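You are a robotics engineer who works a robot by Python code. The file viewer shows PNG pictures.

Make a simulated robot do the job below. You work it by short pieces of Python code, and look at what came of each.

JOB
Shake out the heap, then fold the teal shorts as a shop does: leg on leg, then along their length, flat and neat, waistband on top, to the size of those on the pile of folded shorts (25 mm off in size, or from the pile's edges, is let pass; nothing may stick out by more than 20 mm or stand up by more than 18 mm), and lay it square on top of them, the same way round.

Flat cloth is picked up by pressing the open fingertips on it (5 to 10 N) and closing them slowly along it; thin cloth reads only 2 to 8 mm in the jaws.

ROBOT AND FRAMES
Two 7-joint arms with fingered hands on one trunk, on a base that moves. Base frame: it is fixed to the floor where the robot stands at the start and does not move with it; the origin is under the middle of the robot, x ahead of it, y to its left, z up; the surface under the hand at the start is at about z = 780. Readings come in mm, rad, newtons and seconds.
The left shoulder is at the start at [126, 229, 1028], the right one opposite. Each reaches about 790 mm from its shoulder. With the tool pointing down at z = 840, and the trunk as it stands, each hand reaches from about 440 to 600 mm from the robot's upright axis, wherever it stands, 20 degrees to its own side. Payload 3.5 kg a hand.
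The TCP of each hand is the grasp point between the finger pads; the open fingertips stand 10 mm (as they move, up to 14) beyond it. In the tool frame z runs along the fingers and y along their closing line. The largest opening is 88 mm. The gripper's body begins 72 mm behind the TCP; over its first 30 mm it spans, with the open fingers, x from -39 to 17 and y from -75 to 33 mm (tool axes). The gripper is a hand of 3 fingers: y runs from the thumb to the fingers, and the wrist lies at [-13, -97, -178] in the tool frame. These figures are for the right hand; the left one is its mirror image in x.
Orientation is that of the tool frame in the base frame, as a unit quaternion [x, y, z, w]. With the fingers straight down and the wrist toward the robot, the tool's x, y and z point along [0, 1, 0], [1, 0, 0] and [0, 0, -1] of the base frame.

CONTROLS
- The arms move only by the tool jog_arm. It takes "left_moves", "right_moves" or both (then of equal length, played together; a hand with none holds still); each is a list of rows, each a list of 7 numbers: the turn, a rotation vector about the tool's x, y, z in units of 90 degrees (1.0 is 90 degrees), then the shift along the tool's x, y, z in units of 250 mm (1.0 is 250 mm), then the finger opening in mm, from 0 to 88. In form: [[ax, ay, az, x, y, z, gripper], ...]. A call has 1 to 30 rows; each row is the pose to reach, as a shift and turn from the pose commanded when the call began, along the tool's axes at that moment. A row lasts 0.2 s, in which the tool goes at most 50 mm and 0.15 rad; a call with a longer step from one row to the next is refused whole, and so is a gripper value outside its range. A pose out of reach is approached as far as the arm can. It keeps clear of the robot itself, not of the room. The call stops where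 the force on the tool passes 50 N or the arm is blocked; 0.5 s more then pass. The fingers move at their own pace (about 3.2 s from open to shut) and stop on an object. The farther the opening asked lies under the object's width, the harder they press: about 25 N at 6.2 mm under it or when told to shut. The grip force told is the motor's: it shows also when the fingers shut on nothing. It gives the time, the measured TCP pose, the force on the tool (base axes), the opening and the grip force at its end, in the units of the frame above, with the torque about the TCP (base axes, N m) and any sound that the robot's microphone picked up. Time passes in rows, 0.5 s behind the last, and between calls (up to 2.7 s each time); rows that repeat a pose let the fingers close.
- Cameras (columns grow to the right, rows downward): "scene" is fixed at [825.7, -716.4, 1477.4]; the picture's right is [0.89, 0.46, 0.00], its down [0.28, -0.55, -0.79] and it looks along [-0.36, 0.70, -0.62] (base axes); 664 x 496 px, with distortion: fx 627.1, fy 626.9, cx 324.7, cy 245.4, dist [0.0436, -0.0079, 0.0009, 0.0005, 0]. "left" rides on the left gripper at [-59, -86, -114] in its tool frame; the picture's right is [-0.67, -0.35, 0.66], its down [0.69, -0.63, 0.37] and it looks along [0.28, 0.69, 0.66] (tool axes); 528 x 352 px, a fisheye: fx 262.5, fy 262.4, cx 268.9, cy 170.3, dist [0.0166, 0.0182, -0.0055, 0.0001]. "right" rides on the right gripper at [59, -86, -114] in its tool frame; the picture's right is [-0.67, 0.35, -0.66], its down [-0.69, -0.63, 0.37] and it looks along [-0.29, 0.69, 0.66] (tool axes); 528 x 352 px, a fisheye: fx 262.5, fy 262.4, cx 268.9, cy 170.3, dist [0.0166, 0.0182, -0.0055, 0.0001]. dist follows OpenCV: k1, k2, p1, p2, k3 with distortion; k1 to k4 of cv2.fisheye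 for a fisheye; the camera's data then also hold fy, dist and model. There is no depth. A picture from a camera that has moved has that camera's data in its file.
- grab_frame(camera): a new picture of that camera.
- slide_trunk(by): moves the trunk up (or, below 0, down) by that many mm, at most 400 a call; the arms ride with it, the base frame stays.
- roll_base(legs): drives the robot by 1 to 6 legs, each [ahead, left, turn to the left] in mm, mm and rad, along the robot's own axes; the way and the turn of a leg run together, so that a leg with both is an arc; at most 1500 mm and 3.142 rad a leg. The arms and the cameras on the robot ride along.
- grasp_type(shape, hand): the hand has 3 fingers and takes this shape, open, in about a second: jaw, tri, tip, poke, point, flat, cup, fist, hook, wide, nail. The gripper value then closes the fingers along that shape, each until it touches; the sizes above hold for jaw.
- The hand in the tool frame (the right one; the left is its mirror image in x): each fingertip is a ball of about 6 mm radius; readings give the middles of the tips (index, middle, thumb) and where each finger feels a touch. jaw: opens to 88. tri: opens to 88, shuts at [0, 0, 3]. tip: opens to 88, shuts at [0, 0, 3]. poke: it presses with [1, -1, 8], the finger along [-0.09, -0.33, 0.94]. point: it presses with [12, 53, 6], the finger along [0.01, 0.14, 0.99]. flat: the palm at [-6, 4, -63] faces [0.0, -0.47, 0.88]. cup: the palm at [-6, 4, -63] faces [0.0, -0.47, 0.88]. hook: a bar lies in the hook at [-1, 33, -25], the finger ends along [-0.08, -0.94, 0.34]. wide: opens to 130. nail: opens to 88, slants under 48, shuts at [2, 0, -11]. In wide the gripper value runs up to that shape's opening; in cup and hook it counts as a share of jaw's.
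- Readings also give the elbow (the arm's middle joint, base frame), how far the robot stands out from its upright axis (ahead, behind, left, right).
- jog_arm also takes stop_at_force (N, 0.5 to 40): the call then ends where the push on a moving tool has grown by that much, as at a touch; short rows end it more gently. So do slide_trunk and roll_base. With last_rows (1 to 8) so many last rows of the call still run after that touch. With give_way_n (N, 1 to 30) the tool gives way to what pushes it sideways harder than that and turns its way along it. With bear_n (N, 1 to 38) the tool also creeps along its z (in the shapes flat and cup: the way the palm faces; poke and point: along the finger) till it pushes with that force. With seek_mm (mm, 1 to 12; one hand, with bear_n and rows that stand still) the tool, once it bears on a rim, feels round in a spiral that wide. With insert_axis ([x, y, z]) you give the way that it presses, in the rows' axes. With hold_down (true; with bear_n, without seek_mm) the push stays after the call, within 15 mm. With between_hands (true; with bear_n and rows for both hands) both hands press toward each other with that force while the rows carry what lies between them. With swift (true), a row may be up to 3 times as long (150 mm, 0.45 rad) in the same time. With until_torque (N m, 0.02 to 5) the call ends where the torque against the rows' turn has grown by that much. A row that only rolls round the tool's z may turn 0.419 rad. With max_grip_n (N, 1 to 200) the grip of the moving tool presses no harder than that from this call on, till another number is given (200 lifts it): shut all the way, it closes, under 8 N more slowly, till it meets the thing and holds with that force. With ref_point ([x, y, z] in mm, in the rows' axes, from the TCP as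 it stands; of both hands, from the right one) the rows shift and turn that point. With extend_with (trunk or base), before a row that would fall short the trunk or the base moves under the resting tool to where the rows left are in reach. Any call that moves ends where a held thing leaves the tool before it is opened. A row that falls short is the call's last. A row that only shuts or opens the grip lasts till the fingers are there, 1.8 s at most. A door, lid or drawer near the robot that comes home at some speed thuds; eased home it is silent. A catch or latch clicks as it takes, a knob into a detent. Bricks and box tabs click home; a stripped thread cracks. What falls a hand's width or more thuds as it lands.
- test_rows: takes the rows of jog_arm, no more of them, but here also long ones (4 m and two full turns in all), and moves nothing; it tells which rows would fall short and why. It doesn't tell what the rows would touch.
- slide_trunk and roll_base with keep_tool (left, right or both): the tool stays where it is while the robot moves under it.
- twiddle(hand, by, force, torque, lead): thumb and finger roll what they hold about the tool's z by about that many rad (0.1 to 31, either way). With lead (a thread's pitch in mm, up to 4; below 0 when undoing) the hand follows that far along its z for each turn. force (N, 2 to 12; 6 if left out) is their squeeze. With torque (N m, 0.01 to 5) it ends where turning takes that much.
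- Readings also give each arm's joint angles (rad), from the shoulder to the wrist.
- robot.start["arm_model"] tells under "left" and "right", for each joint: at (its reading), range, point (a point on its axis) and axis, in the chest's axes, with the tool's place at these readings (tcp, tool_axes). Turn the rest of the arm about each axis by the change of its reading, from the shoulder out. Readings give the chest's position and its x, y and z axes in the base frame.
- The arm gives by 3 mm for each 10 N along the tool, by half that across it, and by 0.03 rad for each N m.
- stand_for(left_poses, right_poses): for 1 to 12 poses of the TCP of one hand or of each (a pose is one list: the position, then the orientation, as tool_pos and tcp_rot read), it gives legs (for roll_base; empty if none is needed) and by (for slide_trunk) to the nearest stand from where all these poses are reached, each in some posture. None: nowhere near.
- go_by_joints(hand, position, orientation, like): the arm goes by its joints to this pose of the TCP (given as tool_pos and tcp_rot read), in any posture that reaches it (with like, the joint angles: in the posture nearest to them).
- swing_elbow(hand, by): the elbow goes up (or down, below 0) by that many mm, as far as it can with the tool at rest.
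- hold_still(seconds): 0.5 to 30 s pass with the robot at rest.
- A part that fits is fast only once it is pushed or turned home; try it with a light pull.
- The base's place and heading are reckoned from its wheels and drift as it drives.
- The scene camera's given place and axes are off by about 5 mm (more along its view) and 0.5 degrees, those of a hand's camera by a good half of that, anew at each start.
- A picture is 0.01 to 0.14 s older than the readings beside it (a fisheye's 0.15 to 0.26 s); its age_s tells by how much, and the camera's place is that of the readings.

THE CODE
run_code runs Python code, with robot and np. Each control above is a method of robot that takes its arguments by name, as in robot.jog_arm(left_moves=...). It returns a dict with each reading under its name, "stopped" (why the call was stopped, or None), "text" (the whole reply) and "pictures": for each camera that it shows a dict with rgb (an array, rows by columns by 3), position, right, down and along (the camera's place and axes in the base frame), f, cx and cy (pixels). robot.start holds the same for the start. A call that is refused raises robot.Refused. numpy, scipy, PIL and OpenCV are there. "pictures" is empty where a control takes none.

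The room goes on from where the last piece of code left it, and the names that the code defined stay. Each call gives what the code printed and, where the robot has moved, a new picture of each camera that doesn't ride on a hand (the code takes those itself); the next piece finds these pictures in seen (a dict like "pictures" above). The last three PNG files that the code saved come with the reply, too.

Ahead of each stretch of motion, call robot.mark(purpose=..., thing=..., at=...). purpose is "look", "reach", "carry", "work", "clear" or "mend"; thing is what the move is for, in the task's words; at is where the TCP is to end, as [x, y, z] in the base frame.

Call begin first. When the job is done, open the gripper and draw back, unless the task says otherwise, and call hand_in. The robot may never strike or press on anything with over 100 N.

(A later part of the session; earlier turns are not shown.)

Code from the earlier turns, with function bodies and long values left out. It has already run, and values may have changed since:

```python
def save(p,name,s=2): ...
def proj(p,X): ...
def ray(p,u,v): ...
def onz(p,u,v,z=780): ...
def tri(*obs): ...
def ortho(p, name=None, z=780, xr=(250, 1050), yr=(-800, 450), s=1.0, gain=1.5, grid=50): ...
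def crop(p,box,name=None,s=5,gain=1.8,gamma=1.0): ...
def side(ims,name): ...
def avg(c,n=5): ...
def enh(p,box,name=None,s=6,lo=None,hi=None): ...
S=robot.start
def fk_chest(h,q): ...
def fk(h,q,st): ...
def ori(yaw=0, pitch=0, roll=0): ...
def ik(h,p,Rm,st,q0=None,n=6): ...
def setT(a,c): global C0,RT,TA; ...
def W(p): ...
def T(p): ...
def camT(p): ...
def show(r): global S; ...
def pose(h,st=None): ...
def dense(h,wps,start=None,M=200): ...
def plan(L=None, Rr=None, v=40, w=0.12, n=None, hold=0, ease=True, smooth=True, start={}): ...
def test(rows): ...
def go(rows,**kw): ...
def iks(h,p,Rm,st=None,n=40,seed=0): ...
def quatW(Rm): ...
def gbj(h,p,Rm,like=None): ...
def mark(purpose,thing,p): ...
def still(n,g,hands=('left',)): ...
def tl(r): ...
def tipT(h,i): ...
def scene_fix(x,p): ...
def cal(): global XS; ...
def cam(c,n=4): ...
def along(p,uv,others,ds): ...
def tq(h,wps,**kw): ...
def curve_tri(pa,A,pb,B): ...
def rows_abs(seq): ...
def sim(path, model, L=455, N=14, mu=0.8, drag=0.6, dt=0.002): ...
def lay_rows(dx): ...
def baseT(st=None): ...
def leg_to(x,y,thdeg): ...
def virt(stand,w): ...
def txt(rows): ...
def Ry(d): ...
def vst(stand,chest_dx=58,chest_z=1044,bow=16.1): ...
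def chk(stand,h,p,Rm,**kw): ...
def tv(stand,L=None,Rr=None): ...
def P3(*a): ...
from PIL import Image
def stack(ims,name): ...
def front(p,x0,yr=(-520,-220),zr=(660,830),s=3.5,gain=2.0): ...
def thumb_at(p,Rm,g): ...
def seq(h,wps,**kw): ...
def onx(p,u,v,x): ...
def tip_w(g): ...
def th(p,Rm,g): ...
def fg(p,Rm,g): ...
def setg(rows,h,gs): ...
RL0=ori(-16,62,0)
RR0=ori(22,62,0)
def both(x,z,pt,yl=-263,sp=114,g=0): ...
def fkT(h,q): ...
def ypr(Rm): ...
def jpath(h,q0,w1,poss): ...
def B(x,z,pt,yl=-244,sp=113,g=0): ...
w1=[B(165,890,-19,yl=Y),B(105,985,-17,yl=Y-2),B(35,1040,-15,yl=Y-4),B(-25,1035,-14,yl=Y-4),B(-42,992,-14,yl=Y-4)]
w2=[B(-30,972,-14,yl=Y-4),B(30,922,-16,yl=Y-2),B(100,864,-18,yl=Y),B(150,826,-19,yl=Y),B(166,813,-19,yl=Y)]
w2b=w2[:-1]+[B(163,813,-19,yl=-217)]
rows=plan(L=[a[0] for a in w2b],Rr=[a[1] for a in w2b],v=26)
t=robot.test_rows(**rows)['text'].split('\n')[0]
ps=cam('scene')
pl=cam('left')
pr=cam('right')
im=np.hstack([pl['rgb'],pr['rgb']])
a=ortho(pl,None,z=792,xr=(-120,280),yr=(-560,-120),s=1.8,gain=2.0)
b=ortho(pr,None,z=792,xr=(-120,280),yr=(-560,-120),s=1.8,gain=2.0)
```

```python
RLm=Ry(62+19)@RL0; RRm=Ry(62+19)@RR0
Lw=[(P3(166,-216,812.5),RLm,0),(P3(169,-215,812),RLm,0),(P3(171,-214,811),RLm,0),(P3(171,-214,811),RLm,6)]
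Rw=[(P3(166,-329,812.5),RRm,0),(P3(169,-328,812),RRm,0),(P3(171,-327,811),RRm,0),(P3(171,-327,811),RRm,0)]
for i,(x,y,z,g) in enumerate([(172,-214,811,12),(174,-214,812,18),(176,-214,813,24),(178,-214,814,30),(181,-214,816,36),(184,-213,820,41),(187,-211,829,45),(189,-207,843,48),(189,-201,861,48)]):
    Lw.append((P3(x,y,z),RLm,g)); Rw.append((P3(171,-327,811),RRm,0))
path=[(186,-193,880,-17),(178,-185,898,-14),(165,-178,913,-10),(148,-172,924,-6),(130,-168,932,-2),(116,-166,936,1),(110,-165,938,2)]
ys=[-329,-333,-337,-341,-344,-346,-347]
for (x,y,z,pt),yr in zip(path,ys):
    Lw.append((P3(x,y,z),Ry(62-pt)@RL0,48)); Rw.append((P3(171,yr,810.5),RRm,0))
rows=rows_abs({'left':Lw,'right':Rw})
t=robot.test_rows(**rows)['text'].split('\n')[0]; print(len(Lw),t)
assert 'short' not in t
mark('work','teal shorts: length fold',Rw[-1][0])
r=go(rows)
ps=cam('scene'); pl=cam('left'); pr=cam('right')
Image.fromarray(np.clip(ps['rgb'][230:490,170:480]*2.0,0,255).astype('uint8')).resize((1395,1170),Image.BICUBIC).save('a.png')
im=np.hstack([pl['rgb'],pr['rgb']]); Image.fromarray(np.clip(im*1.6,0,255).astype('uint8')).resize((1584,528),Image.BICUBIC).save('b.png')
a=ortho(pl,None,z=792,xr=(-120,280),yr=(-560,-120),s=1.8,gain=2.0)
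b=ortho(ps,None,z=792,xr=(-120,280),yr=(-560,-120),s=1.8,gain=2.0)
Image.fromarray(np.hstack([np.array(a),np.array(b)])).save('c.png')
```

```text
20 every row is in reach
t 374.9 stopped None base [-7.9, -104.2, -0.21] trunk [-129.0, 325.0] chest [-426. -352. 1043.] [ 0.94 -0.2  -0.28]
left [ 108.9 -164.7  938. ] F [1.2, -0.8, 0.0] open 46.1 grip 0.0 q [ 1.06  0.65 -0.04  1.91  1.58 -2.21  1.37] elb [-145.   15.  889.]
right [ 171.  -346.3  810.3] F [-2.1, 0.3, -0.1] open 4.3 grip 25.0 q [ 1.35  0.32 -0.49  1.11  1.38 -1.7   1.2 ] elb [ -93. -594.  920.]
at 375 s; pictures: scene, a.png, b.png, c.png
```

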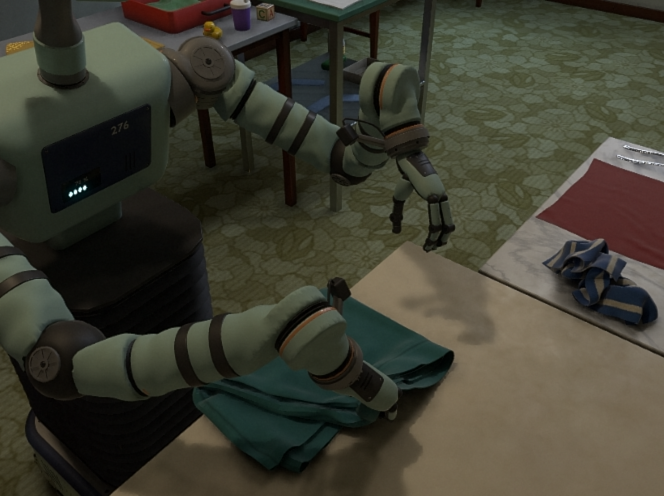

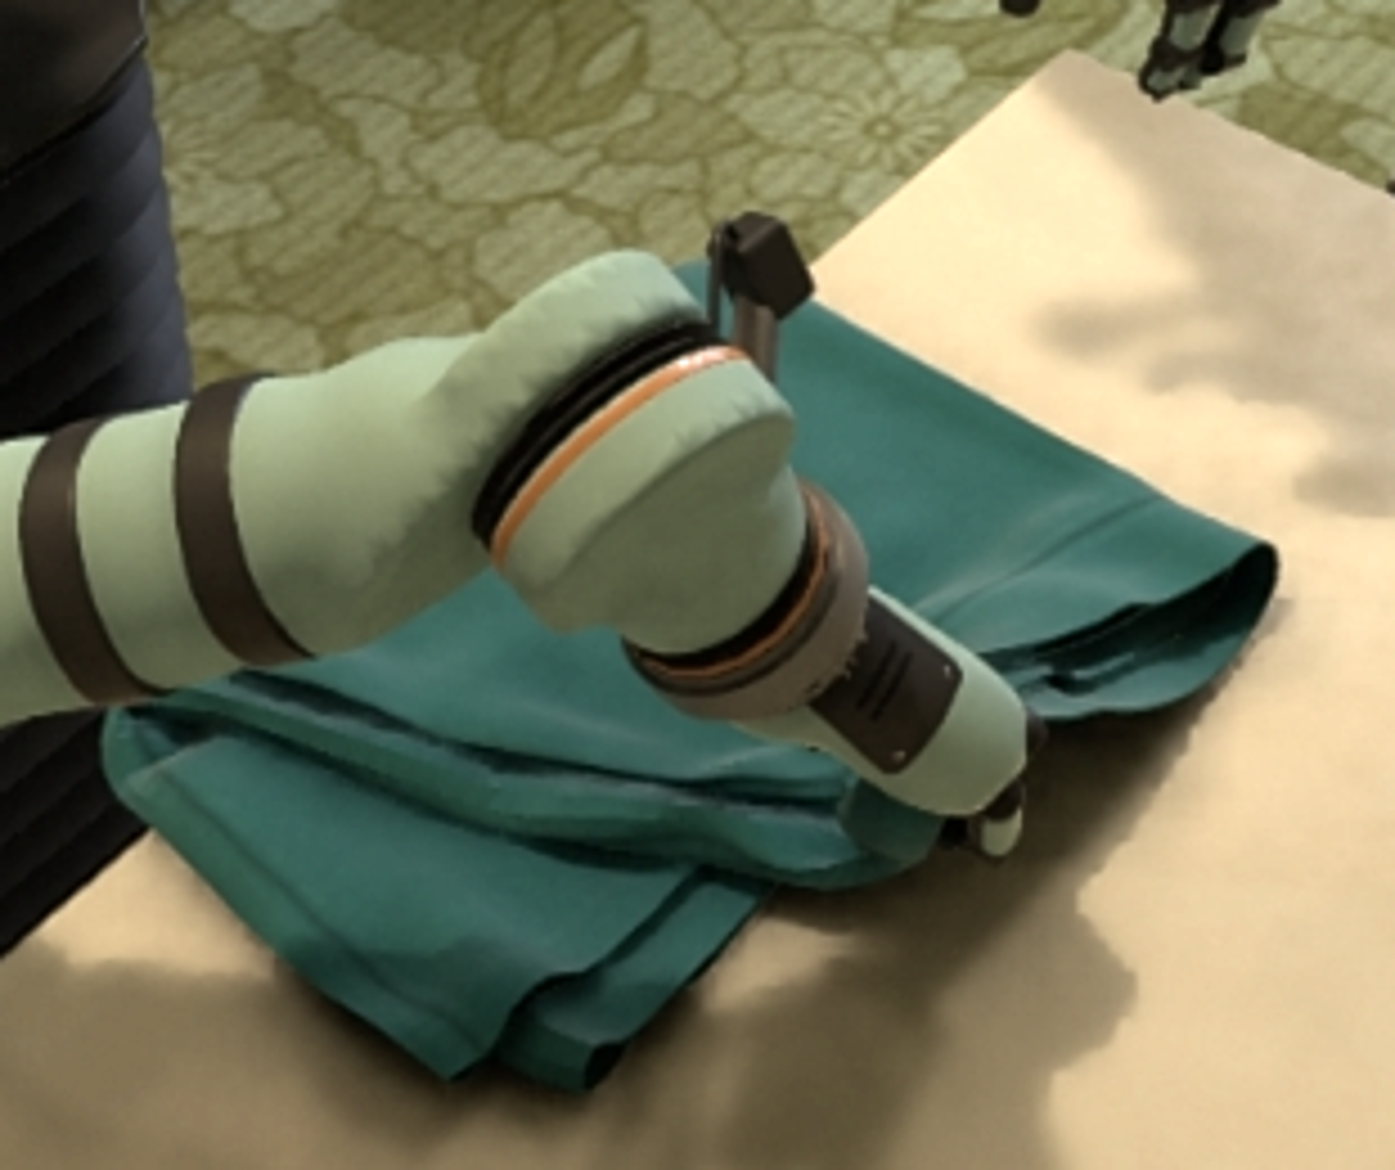

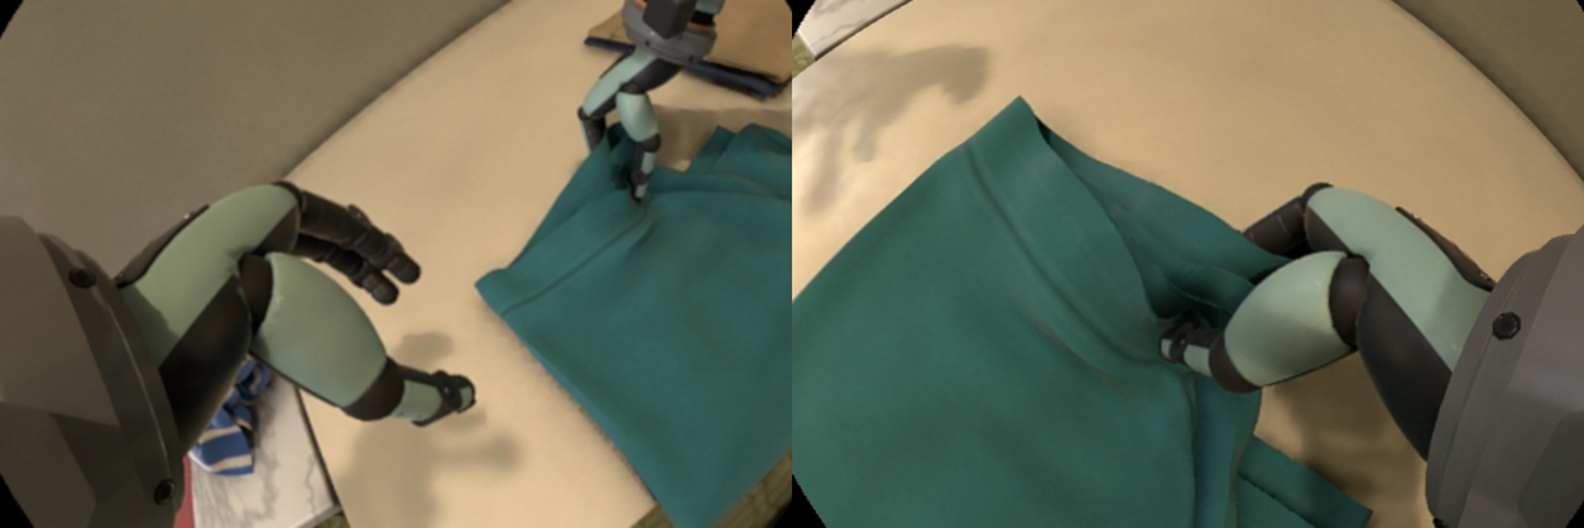

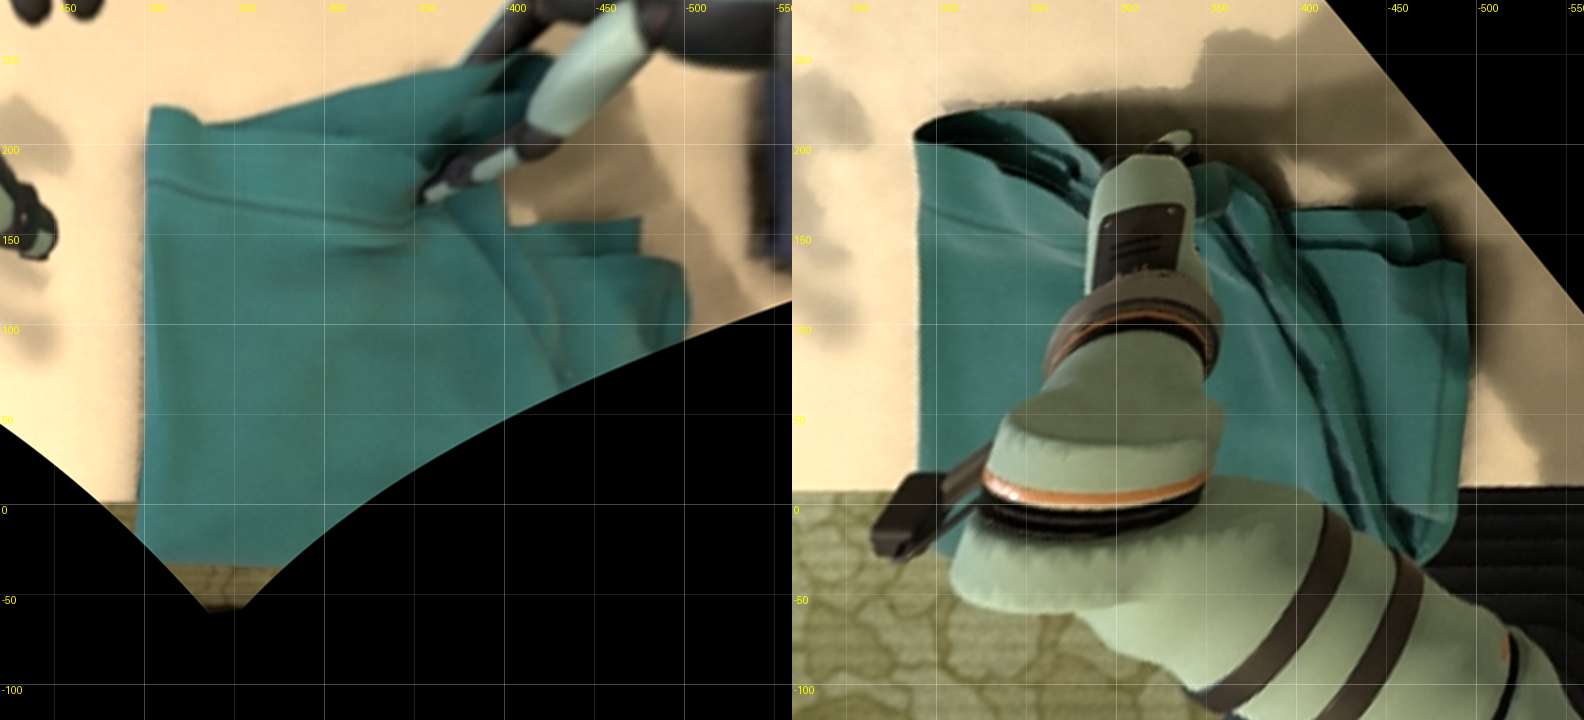

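```python
Rw=[]
for (x,y,z,g) in [(171,-347,810.5,8),(173,-347,811,14),(175,-347,812,20),(177,-347,813,26),(179,-347,814,32),(182,-347,816,38),(185,-348,820,43),(189,-350,829,46),(192,-354,843,48),(192,-361,861,48)]:
    Rw.append((P3(x,y,z),RRm,g))
for (x,y,z,pt) in [(188,-371,880,-17),(178,-384,898,-14),(162,-400,913,-10),(140,-418,924,-6),(116,-436,932,-2),(96,-449,936,1),(86,-455,938,2)]:
    Rw.append((P3(x,y,z),Ry(62-pt)@RR0,48))
rows=rows_abs({'right':Rw})
t=robot.test_rows(**rows)['text'].split('\n')[0]; print(len(Rw),t)
assert 'short' not in t
mark('clear','teal shorts',Rw[-1][0])
r=go(rows)
ps=cam('scene'); pl=cam('left'); pr=cam('right')
K1=dict(s=ps,l=pl,r=pr)
Image.fromarray(np.clip(ps['rgb'][230:490,170:480]*2.0,0,255).astype('uint8')).resize((1395,1170),Image.BICUBIC).save('a.png')
im=np.hstack([pl['rgb'],pr['rgb']]); Image.fromarray(np.clip(im*1.6,0,255).astype('uint8')).resize((1584,528),Image.BICUBIC).save('b.png')
a=ortho(pl,None,z=792,xr=(-120,280),yr=(-540,-160),s=1.6,gain=2.0)
b=ortho(pr,None,z=792,xr=(-120,280),yr=(-540,-160),s=1.6,gain=2.0)
c=ortho(ps,None,z=792,xr=(-120,280),yr=(-540,-160),s=1.6,gain=2.0)
Image.fromarray(np.hstack([np.array(a),np.array(b),np.array(c)])).save('c.png')
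print(pl['position'],pr['position'])
```

```text
17 every row is in reach
t 378.9 stopped None base [-7.9, -104.2, -0.21] trunk [-129.0, 325.0] chest [-426. -353. 1043.] [ 0.94 -0.2  -0.28]
left [ 109.1 -165.1  938.1] F [0.3, 0.0, 0.4] open 46.1 grip 0.0 q [ 1.05  0.65 -0.04  1.91  1.58 -2.21  1.36] elb [-145.   15.  890.]
right [  85.6 -455.2  938.7] F [0.3, -1.4, 0.4] open 46.8 grip 0.1 q [ 1.14  0.72 -0.32  2.    1.54 -1.96  1.54] elb [-133. -727.  916.]
[  13.64311196 -182.90367819 1057.4       ] [  -9.70856919 -453.71517903 1060.5       ]
at 379 s; pictures: scene, a.png, b.png, c.png
```

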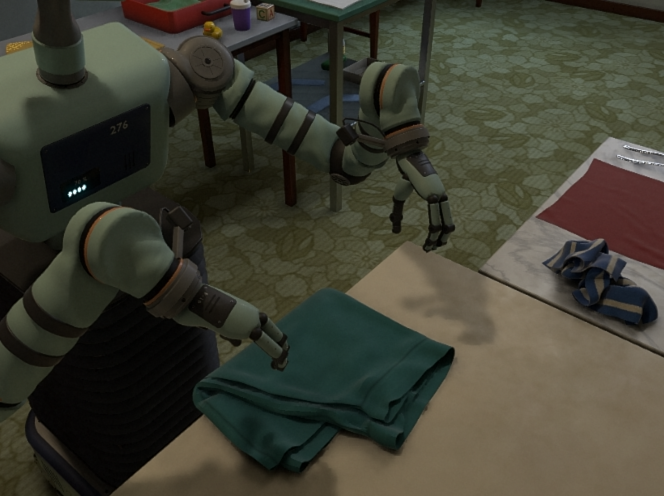

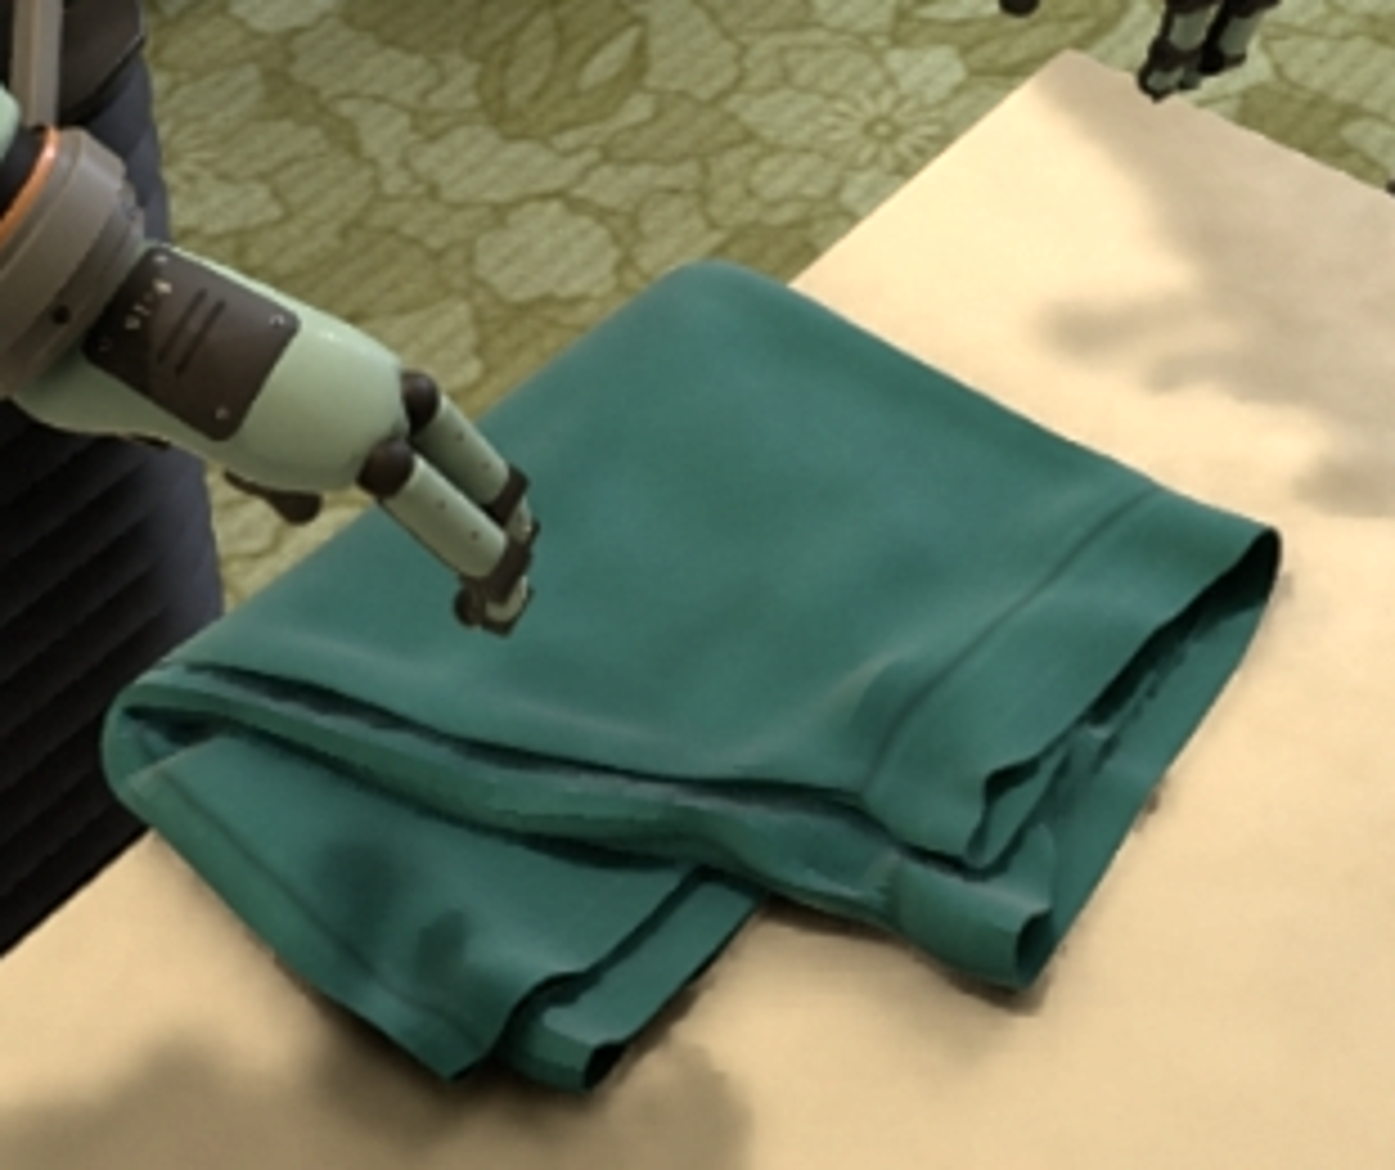

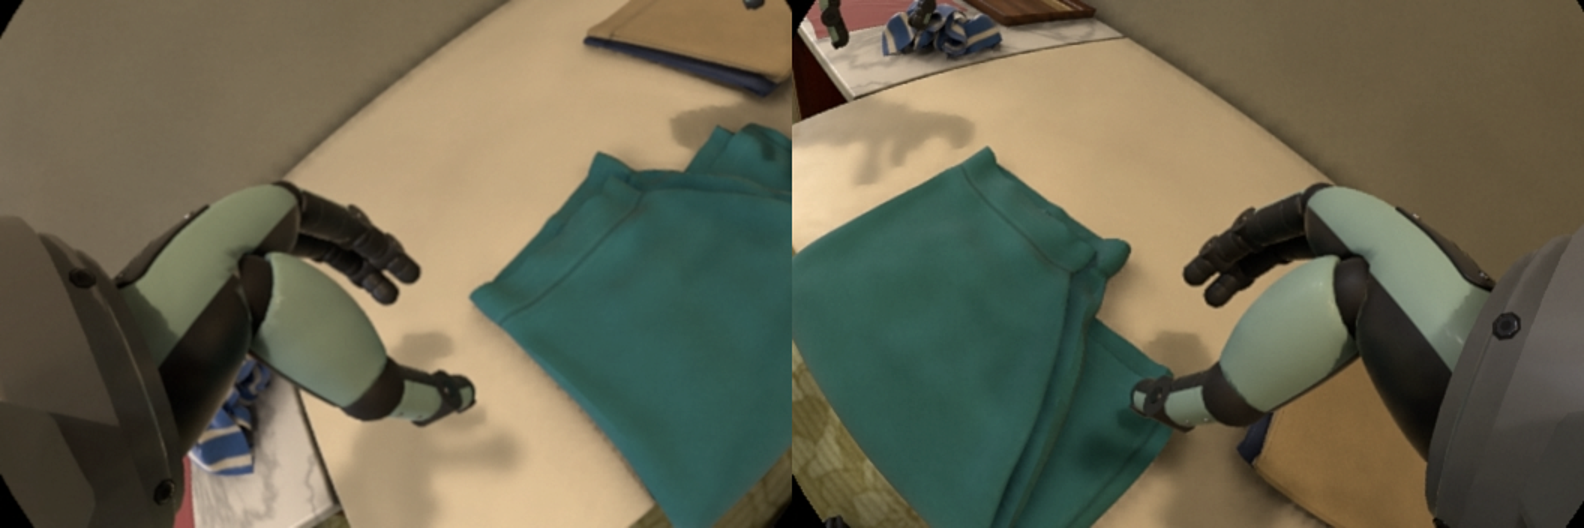

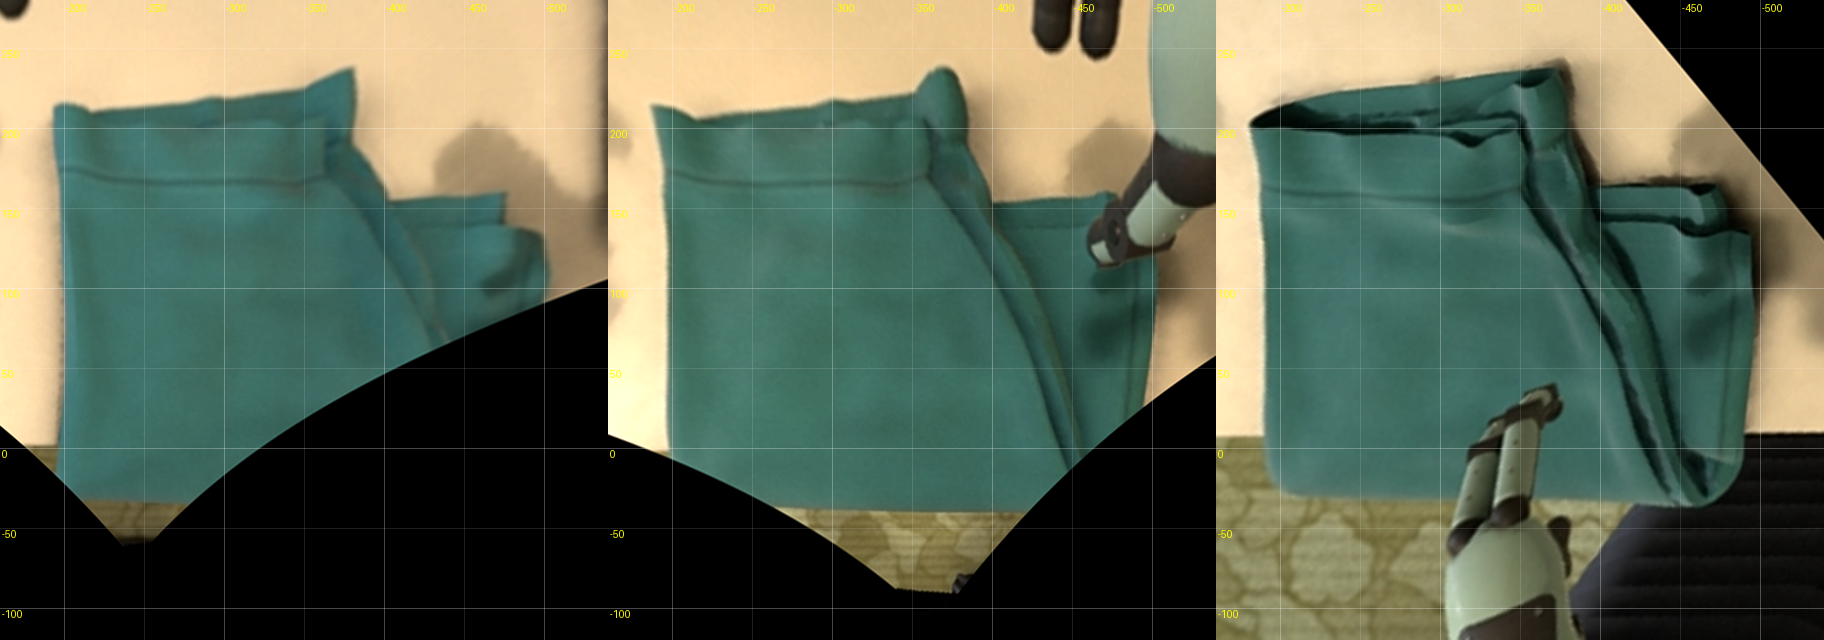

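```python
a=ortho(pl,None,z=796,xr=(120,260),yr=(-420,-280),s=4,gain=2.4,grid=20)
b=ortho(pr,None,z=796,xr=(120,260),yr=(-420,-280),s=4,gain=2.4,grid=20)
c=ortho(ps,None,z=796,xr=(120,260),yr=(-420,-280),s=4,gain=2.4,grid=20)
Image.fromarray(np.hstack([np.array(a),np.array(b),np.array(c)])).save('a.png')
a=ortho(pl,None,z=786,xr=(-50,180),yr=(-520,-400),s=4,gain=2.4,grid=20)
b=ortho(pr,None,z=786,xr=(-50,180),yr=(-520,-400),s=4,gain=2.4,grid=20)
c=ortho(ps,None,z=786,xr=(-50,180),yr=(-520,-400),s=4,gain=2.4,grid=20)
Image.fromarray(np.hstack([np.array(a),np.array(b),np.array(c)])).save('b.png')
for roll in (0,8,14,20):
    Rl=ori(-90,6,roll)
    print(roll, seq('left',[(P3(150,-260,890),ori(-45,4,roll/2-8),48),(P3(180,-345,830),Rl,44),(P3(180,-345,796),Rl,44),(P3(210,-345,810),Rl,0)]))
print(seq('right',[(P3(107,-478,830),ori(14,1,0),81),(P3(107,-478,790),ori(14,1,0),81)]))
print(S['text'])
```

```text
0 left hand would fall short: row 4 (row 4: the arm is stretched; short by 17.0 mm and 0.0 rad; the last pose is in reach with the trunk moved by -50.0 mm; with extend_with the robot looks for a place from which the rows are in reach)
8 every row is in reach
14 every row is in reach
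20 every row is in reach
every row is in reach
time: 378.9
left_tool_pos: [607.1, -43.3, 938.1]
left_tcp_rot: [0.812, 0.57, -0.082, 0.09]
left_ft_force: [0.3, 0.0, 0.4]
left_ft_torque: [-0.01, 0.22, -0.03]
left_opening: 46.1
left_gripper_force: 0.0
left_shape: wide
left_fingertips: [[-5.0, 29.0, 2.7], [9.1, 30.3, 4.0], [-0.3, -30.9, 3.0]]
left_joint angles: [1.054, 0.646, -0.044, 1.908, 1.58, -2.211, 1.363]
left_elbow: [396.0, 186.0, 890.0]
right_tool_pos: [523.3, -322.0, 938.7]
right_tcp_rot: [0.706, 0.688, 0.139, -0.091]
right_ft_force: [0.3, -1.4, 0.4]
right_ft_torque: [0.14, -0.04, 0.21]
right_opening: 46.8
right_gripper_force: 0.1
right_shape: jaw
right_fingertips: [[5.2, 30.1, 4.3], [-9.0, 29.6, 3.7], [-1.1, -29.3, 2.1]]
right_joint angles: [1.138, 0.724, -0.316, 1.995, 1.543, -1.962, 1.536]
right_elbow: [253.0, -542.0, 916.0]
right joints allow a turn about the tool's z of: [1.047, -2.094]
trunk travel left (down, up): [-129.0, 325.0]
robot x, y, heading: [-7.9, -104.2, -0.21]
stands out: [650.0, 250.0, 440.0, 450.0]
chest position: [44.0, -114.8, 1043.3]
chest axes: [[0.9394, -0.1994, -0.2789], [0.2076, 0.9782, -0.0001], [0.2728, -0.0578, 0.9603]]
at 379 s; pictures: scene, a.png, b.png
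```

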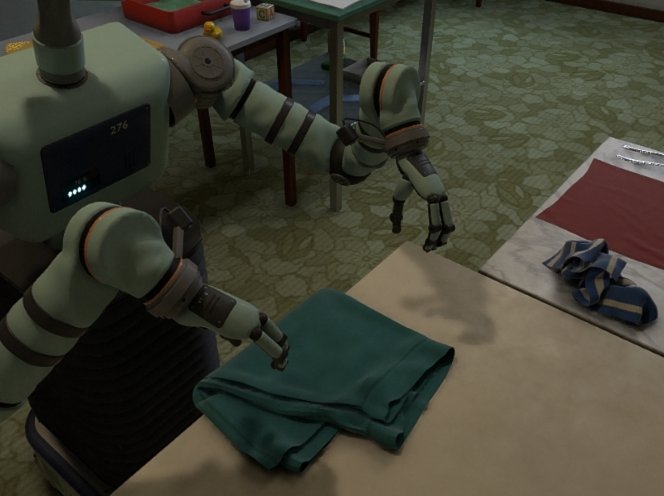

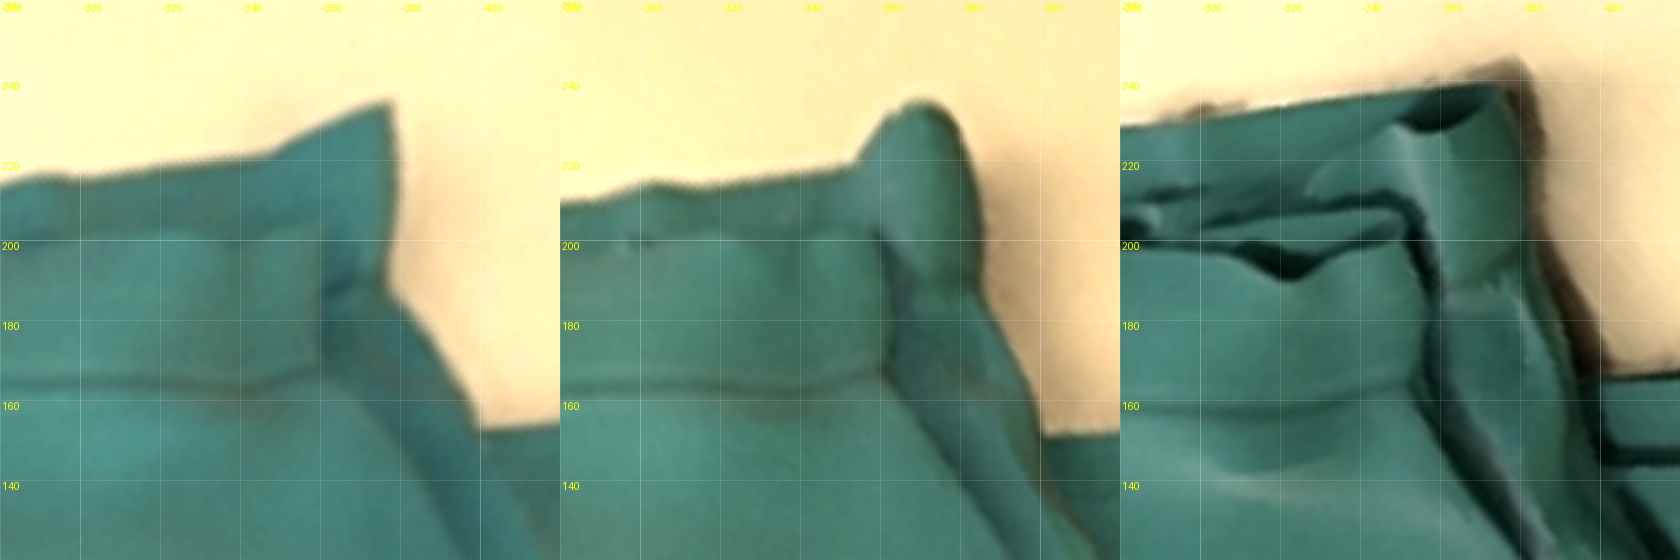

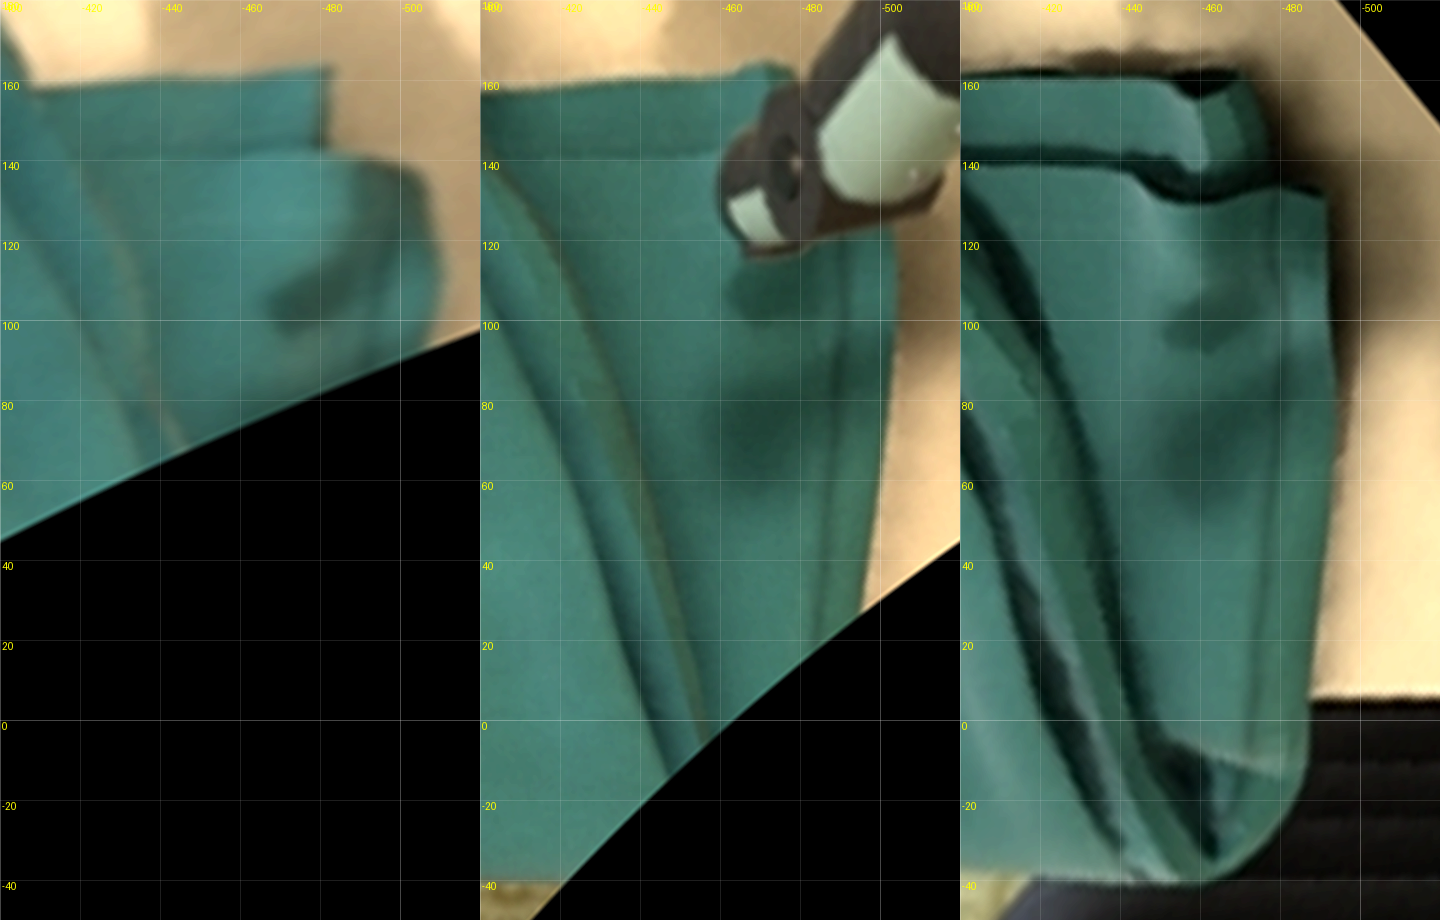

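```python
Rb=ori(-90,4,12); Ra=ori(14,1.2,0)
tl=P3(176,-316,793); tr=P3(62,-491,790)
Lw=[(P3(140,-230,915),ori(-35,3,-6),44),th(tl+[-4,14,62],ori(-80,4,9),40),th(tl+[0,0,24],Rb,40),th(tl,Rb,40)]
Rw=[(P3(94,-464,905),ori(9,2,-12),60),th(tr+[-2,2,62],ori(13,1.2,-2),81),th(tr+[0,0,24],Ra,81),th(tr,Ra,81)]
print(np.round(ypr(pose('left')[1])),np.round(ypr(pose('right')[1])))
rows=plan(L=Lw,Rr=Rw,v=17,w=0.125)
t=robot.test_rows(**rows)['text']; print(len(rows['left_moves']),t)
for h,wp in (('left',Lw[-1]),('right',Rw[-1])):
    p,Rm,g=wp; sx=-1 if h=='left' else 1
    print(h,p.round(1),'cam',(p+Rm@[59*sx,-86,-114]).round(),'wrist',(p+Rm@[-13*sx,-97,-178]).round(),'tips',[(p+Rm@v).round(1).tolist() for v in ([5*sx,g/2+6,3],[-9*sx,g/2+6,3.5],[0,-g/2-6,2])])
print([round(r_[6]) for r_ in rows['right_moves']])
```

```text
[ -8.   3. -14.] [11.  4. 19.]
18 every row is in reach
left fingertips at the last pose, as now bent (base frame): [[624.0, -258.0, 797.0], [637.0, -262.0, 799.0], [642.0, -201.0, 793.0]]
right fingertips at the last pose, as now bent (base frame): [[569.0, -344.0, 789.0], [569.0, -358.0, 789.0], [509.0, -352.0, 790.0]]
left [ 175.  -341.7  797.7] cam [  95. -248.  891.] wrist [ 152. -233.  967.] tips [[170.4, -367.9, 795.5], [184.2, -367.9, 797.9], [175.8, -315.9, 794.0]]
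right [ 107.1 -479.8  792.5] cam [   7. -444.  905.] wrist [  13. -517.  968.] tips [[151.0, -463.6, 790.4], [154.4, -477.2, 789.9], [62.0, -491.0, 789.5]]
[49, 51, 53, 56, 58, 61, 64, 67, 70, 72, 75, 78, 81, 81, 81, 81, 81, 81]
at 379 s; pictures: scene
```

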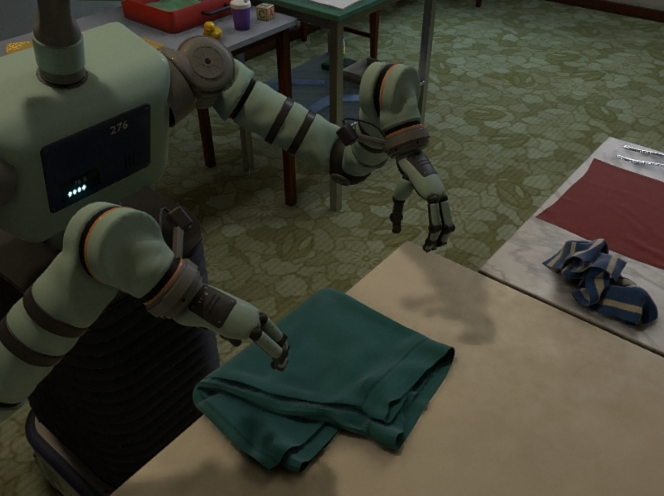

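```python
mark('reach','teal shorts: staggered corners at waistband and hem',Lw[-1][0])
r=go(rows)
print([l for l in r['text'].split('\n') if 'touch' in l or 'fingertips' in l])
def views(z=792,xr=(-60,270),yr=(-540,-260),s=2.2):
    global ps,pl,pr
    ps=cam('scene'); pl=cam('left'); pr=cam('right')
    im=np.hstack([pl['rgb'],pr['rgb']]); Image.fromarray(np.clip(im*1.9,0,255).astype('uint8')).resize((1848,616),Image.BICUBIC).save('b.png')
    Image.fromarray(np.clip(ps['rgb'][260:490,170:480]*2.0,0,255).astype('uint8')).resize((1240,920),Image.BICUBIC).save('a.png')
    Image.fromarray(np.hstack([np.array(ortho(p,None,z=z,xr=xr,yr=yr,s=s,gain=2.1)) for p in (pl,pr,ps)])).save('c.png')
views()
```

```text
t 383.7 stopped None base [-7.9, -104.2, -0.21] trunk [-129.0, 325.0] chest [-426. -354. 1043.] [ 0.94 -0.2  -0.28]
left [ 175.8 -342.6  798.4] F [-2.3, 0.6, 0.5] open 39.6 grip 0.0 q [ 1.26  0.23 -0.21  1.05  1.53 -1.72 -0.62] elb [-107. -124.  894.]
right [ 106.9 -480.4  792.6] F [0.7, -1.9, 2.0] open 81.0 grip 0.0 q [ 0.98  0.69 -0.55  1.88  1.13 -1.77  1.22] elb [-161. -726.  871.]
['left_fingertips: [[-5.0, 25.8, 2.5], [8.6, 26.3, 4.3], [0.2, -27.1, 1.8]]', 'right_fingertips: [[4.4, 44.6, 4.6], [-10.2, 46.3, 3.7], [-0.4, -46.5, 1.6]]']
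at 384 s; pictures: scene, b.png, a.png, c.png
```

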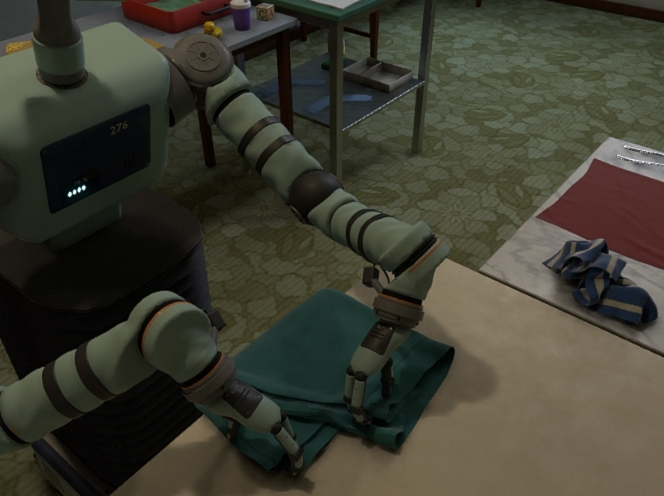

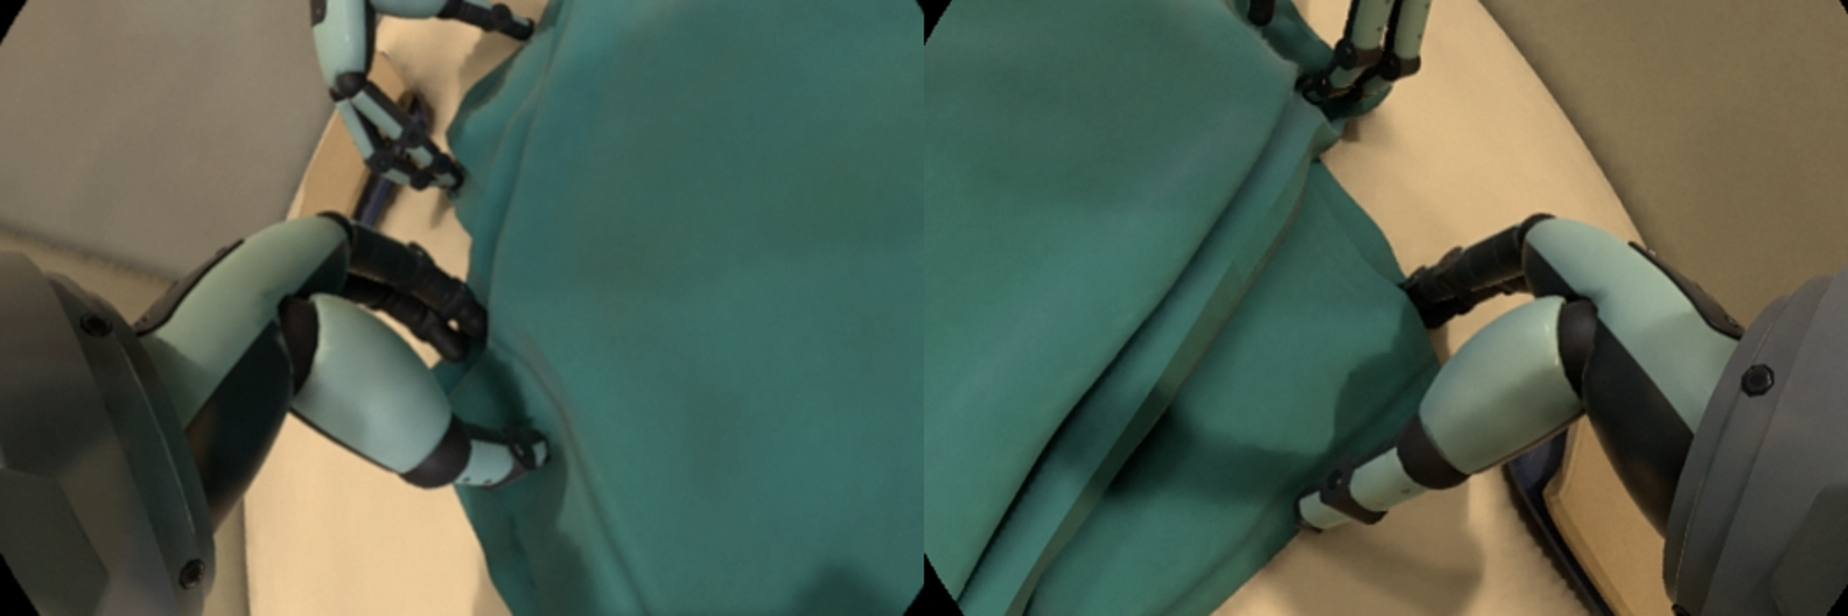

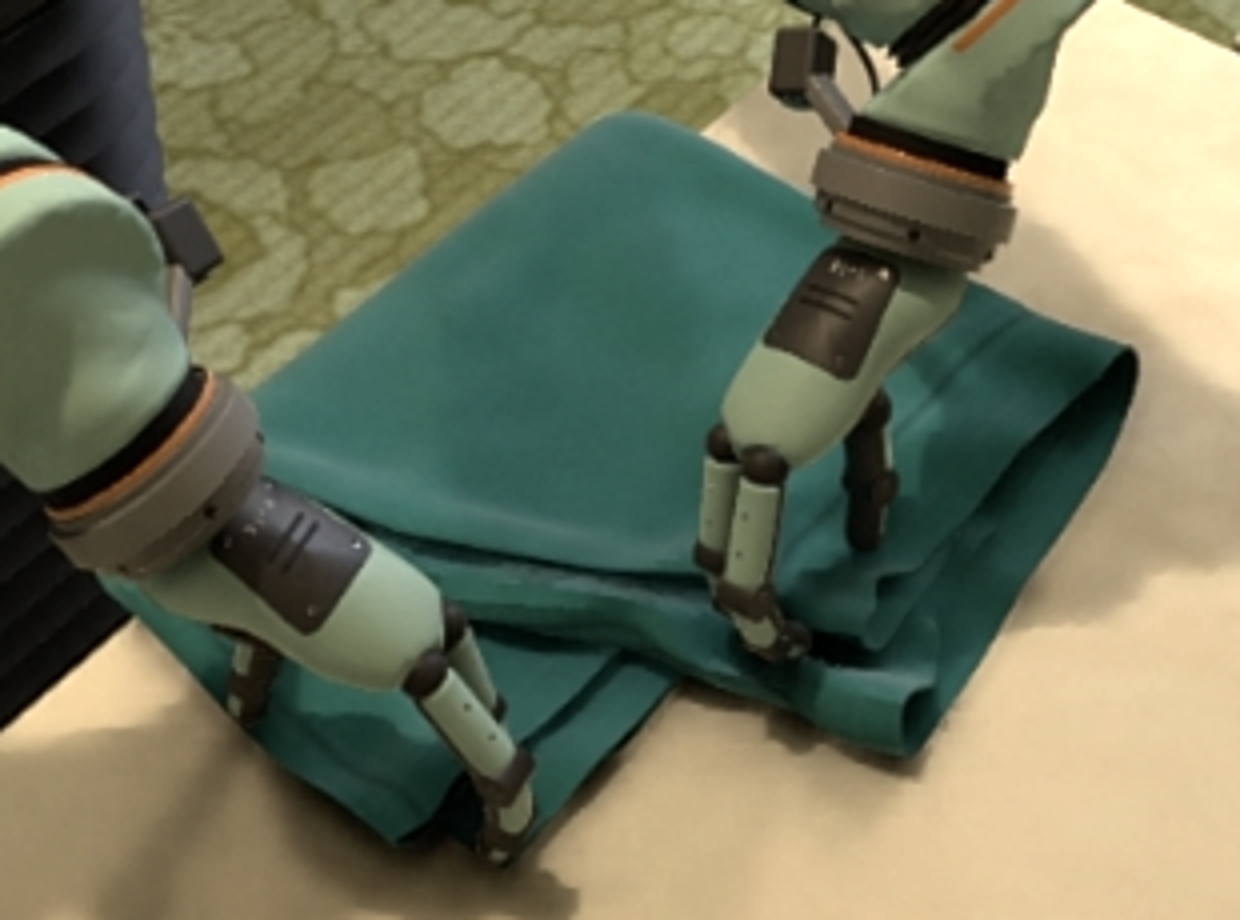

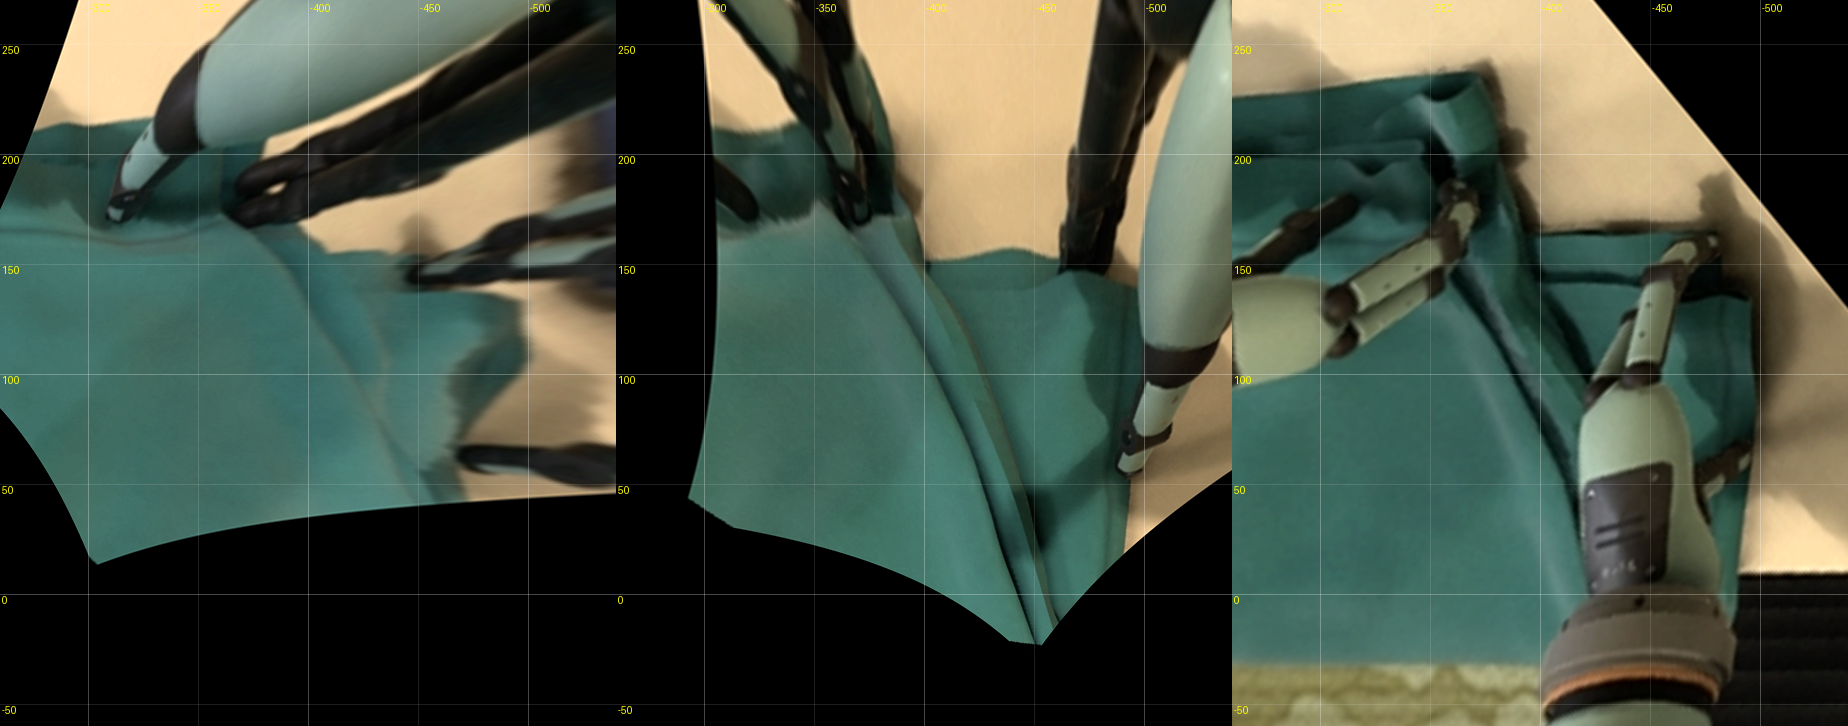

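```python
Ra=ori(14,2.2,0); Rb=ori(-90,5,12)
tl=P3(176,-316,790.2); tr=P3(62,-491,787.6)
rows=plan(L=[th(tl,Rb,40)],Rr=[th(tr,Ra,81)],n=2,hold=2,ease=False)
mark('work','teal shorts: tug the corners flush',P3(205,-340,805))
r=go(rows)
print([l for l in r['text'].split('\n') if 'touch' in l or 'fingertips' in l or 'mean' in l])
```

```text
t 385.0 stopped None base [-7.9, -104.2, -0.21] trunk [-129.0, 325.0] chest [-427. -354. 1043.] [ 0.94 -0.2  -0.28]
left [ 174.  -341.8  796.9] F [-0.5, -0.8, 3.9] open 38.5 grip 0.1 q [ 1.26  0.23 -0.21  1.06  1.53 -1.72 -0.62] elb [-109. -123.  892.]
right [ 106.7 -479.   791.3] F [-0.1, -2.5, 4.7] open 79.9 grip 0.0 q [ 0.98  0.68 -0.55  1.88  1.11 -1.75  1.21] elb [-161. -726.  869.]
['left_mean force: [-0.86, -0.28, 3.81]', 'left_fingertips: [[-5.0, 25.8, 2.5], [8.6, 26.3, 4.3], [1.7, -26.1, 2.6]]', 'right_mean force: [-0.2, -2.38, 5.08]', 'right_fingertips: [[4.4, 44.6, 4.6], [-10.2, 46.3, 3.7], [0.3, -48.3, 1.7]]']
at 385 s; pictures: scene
```

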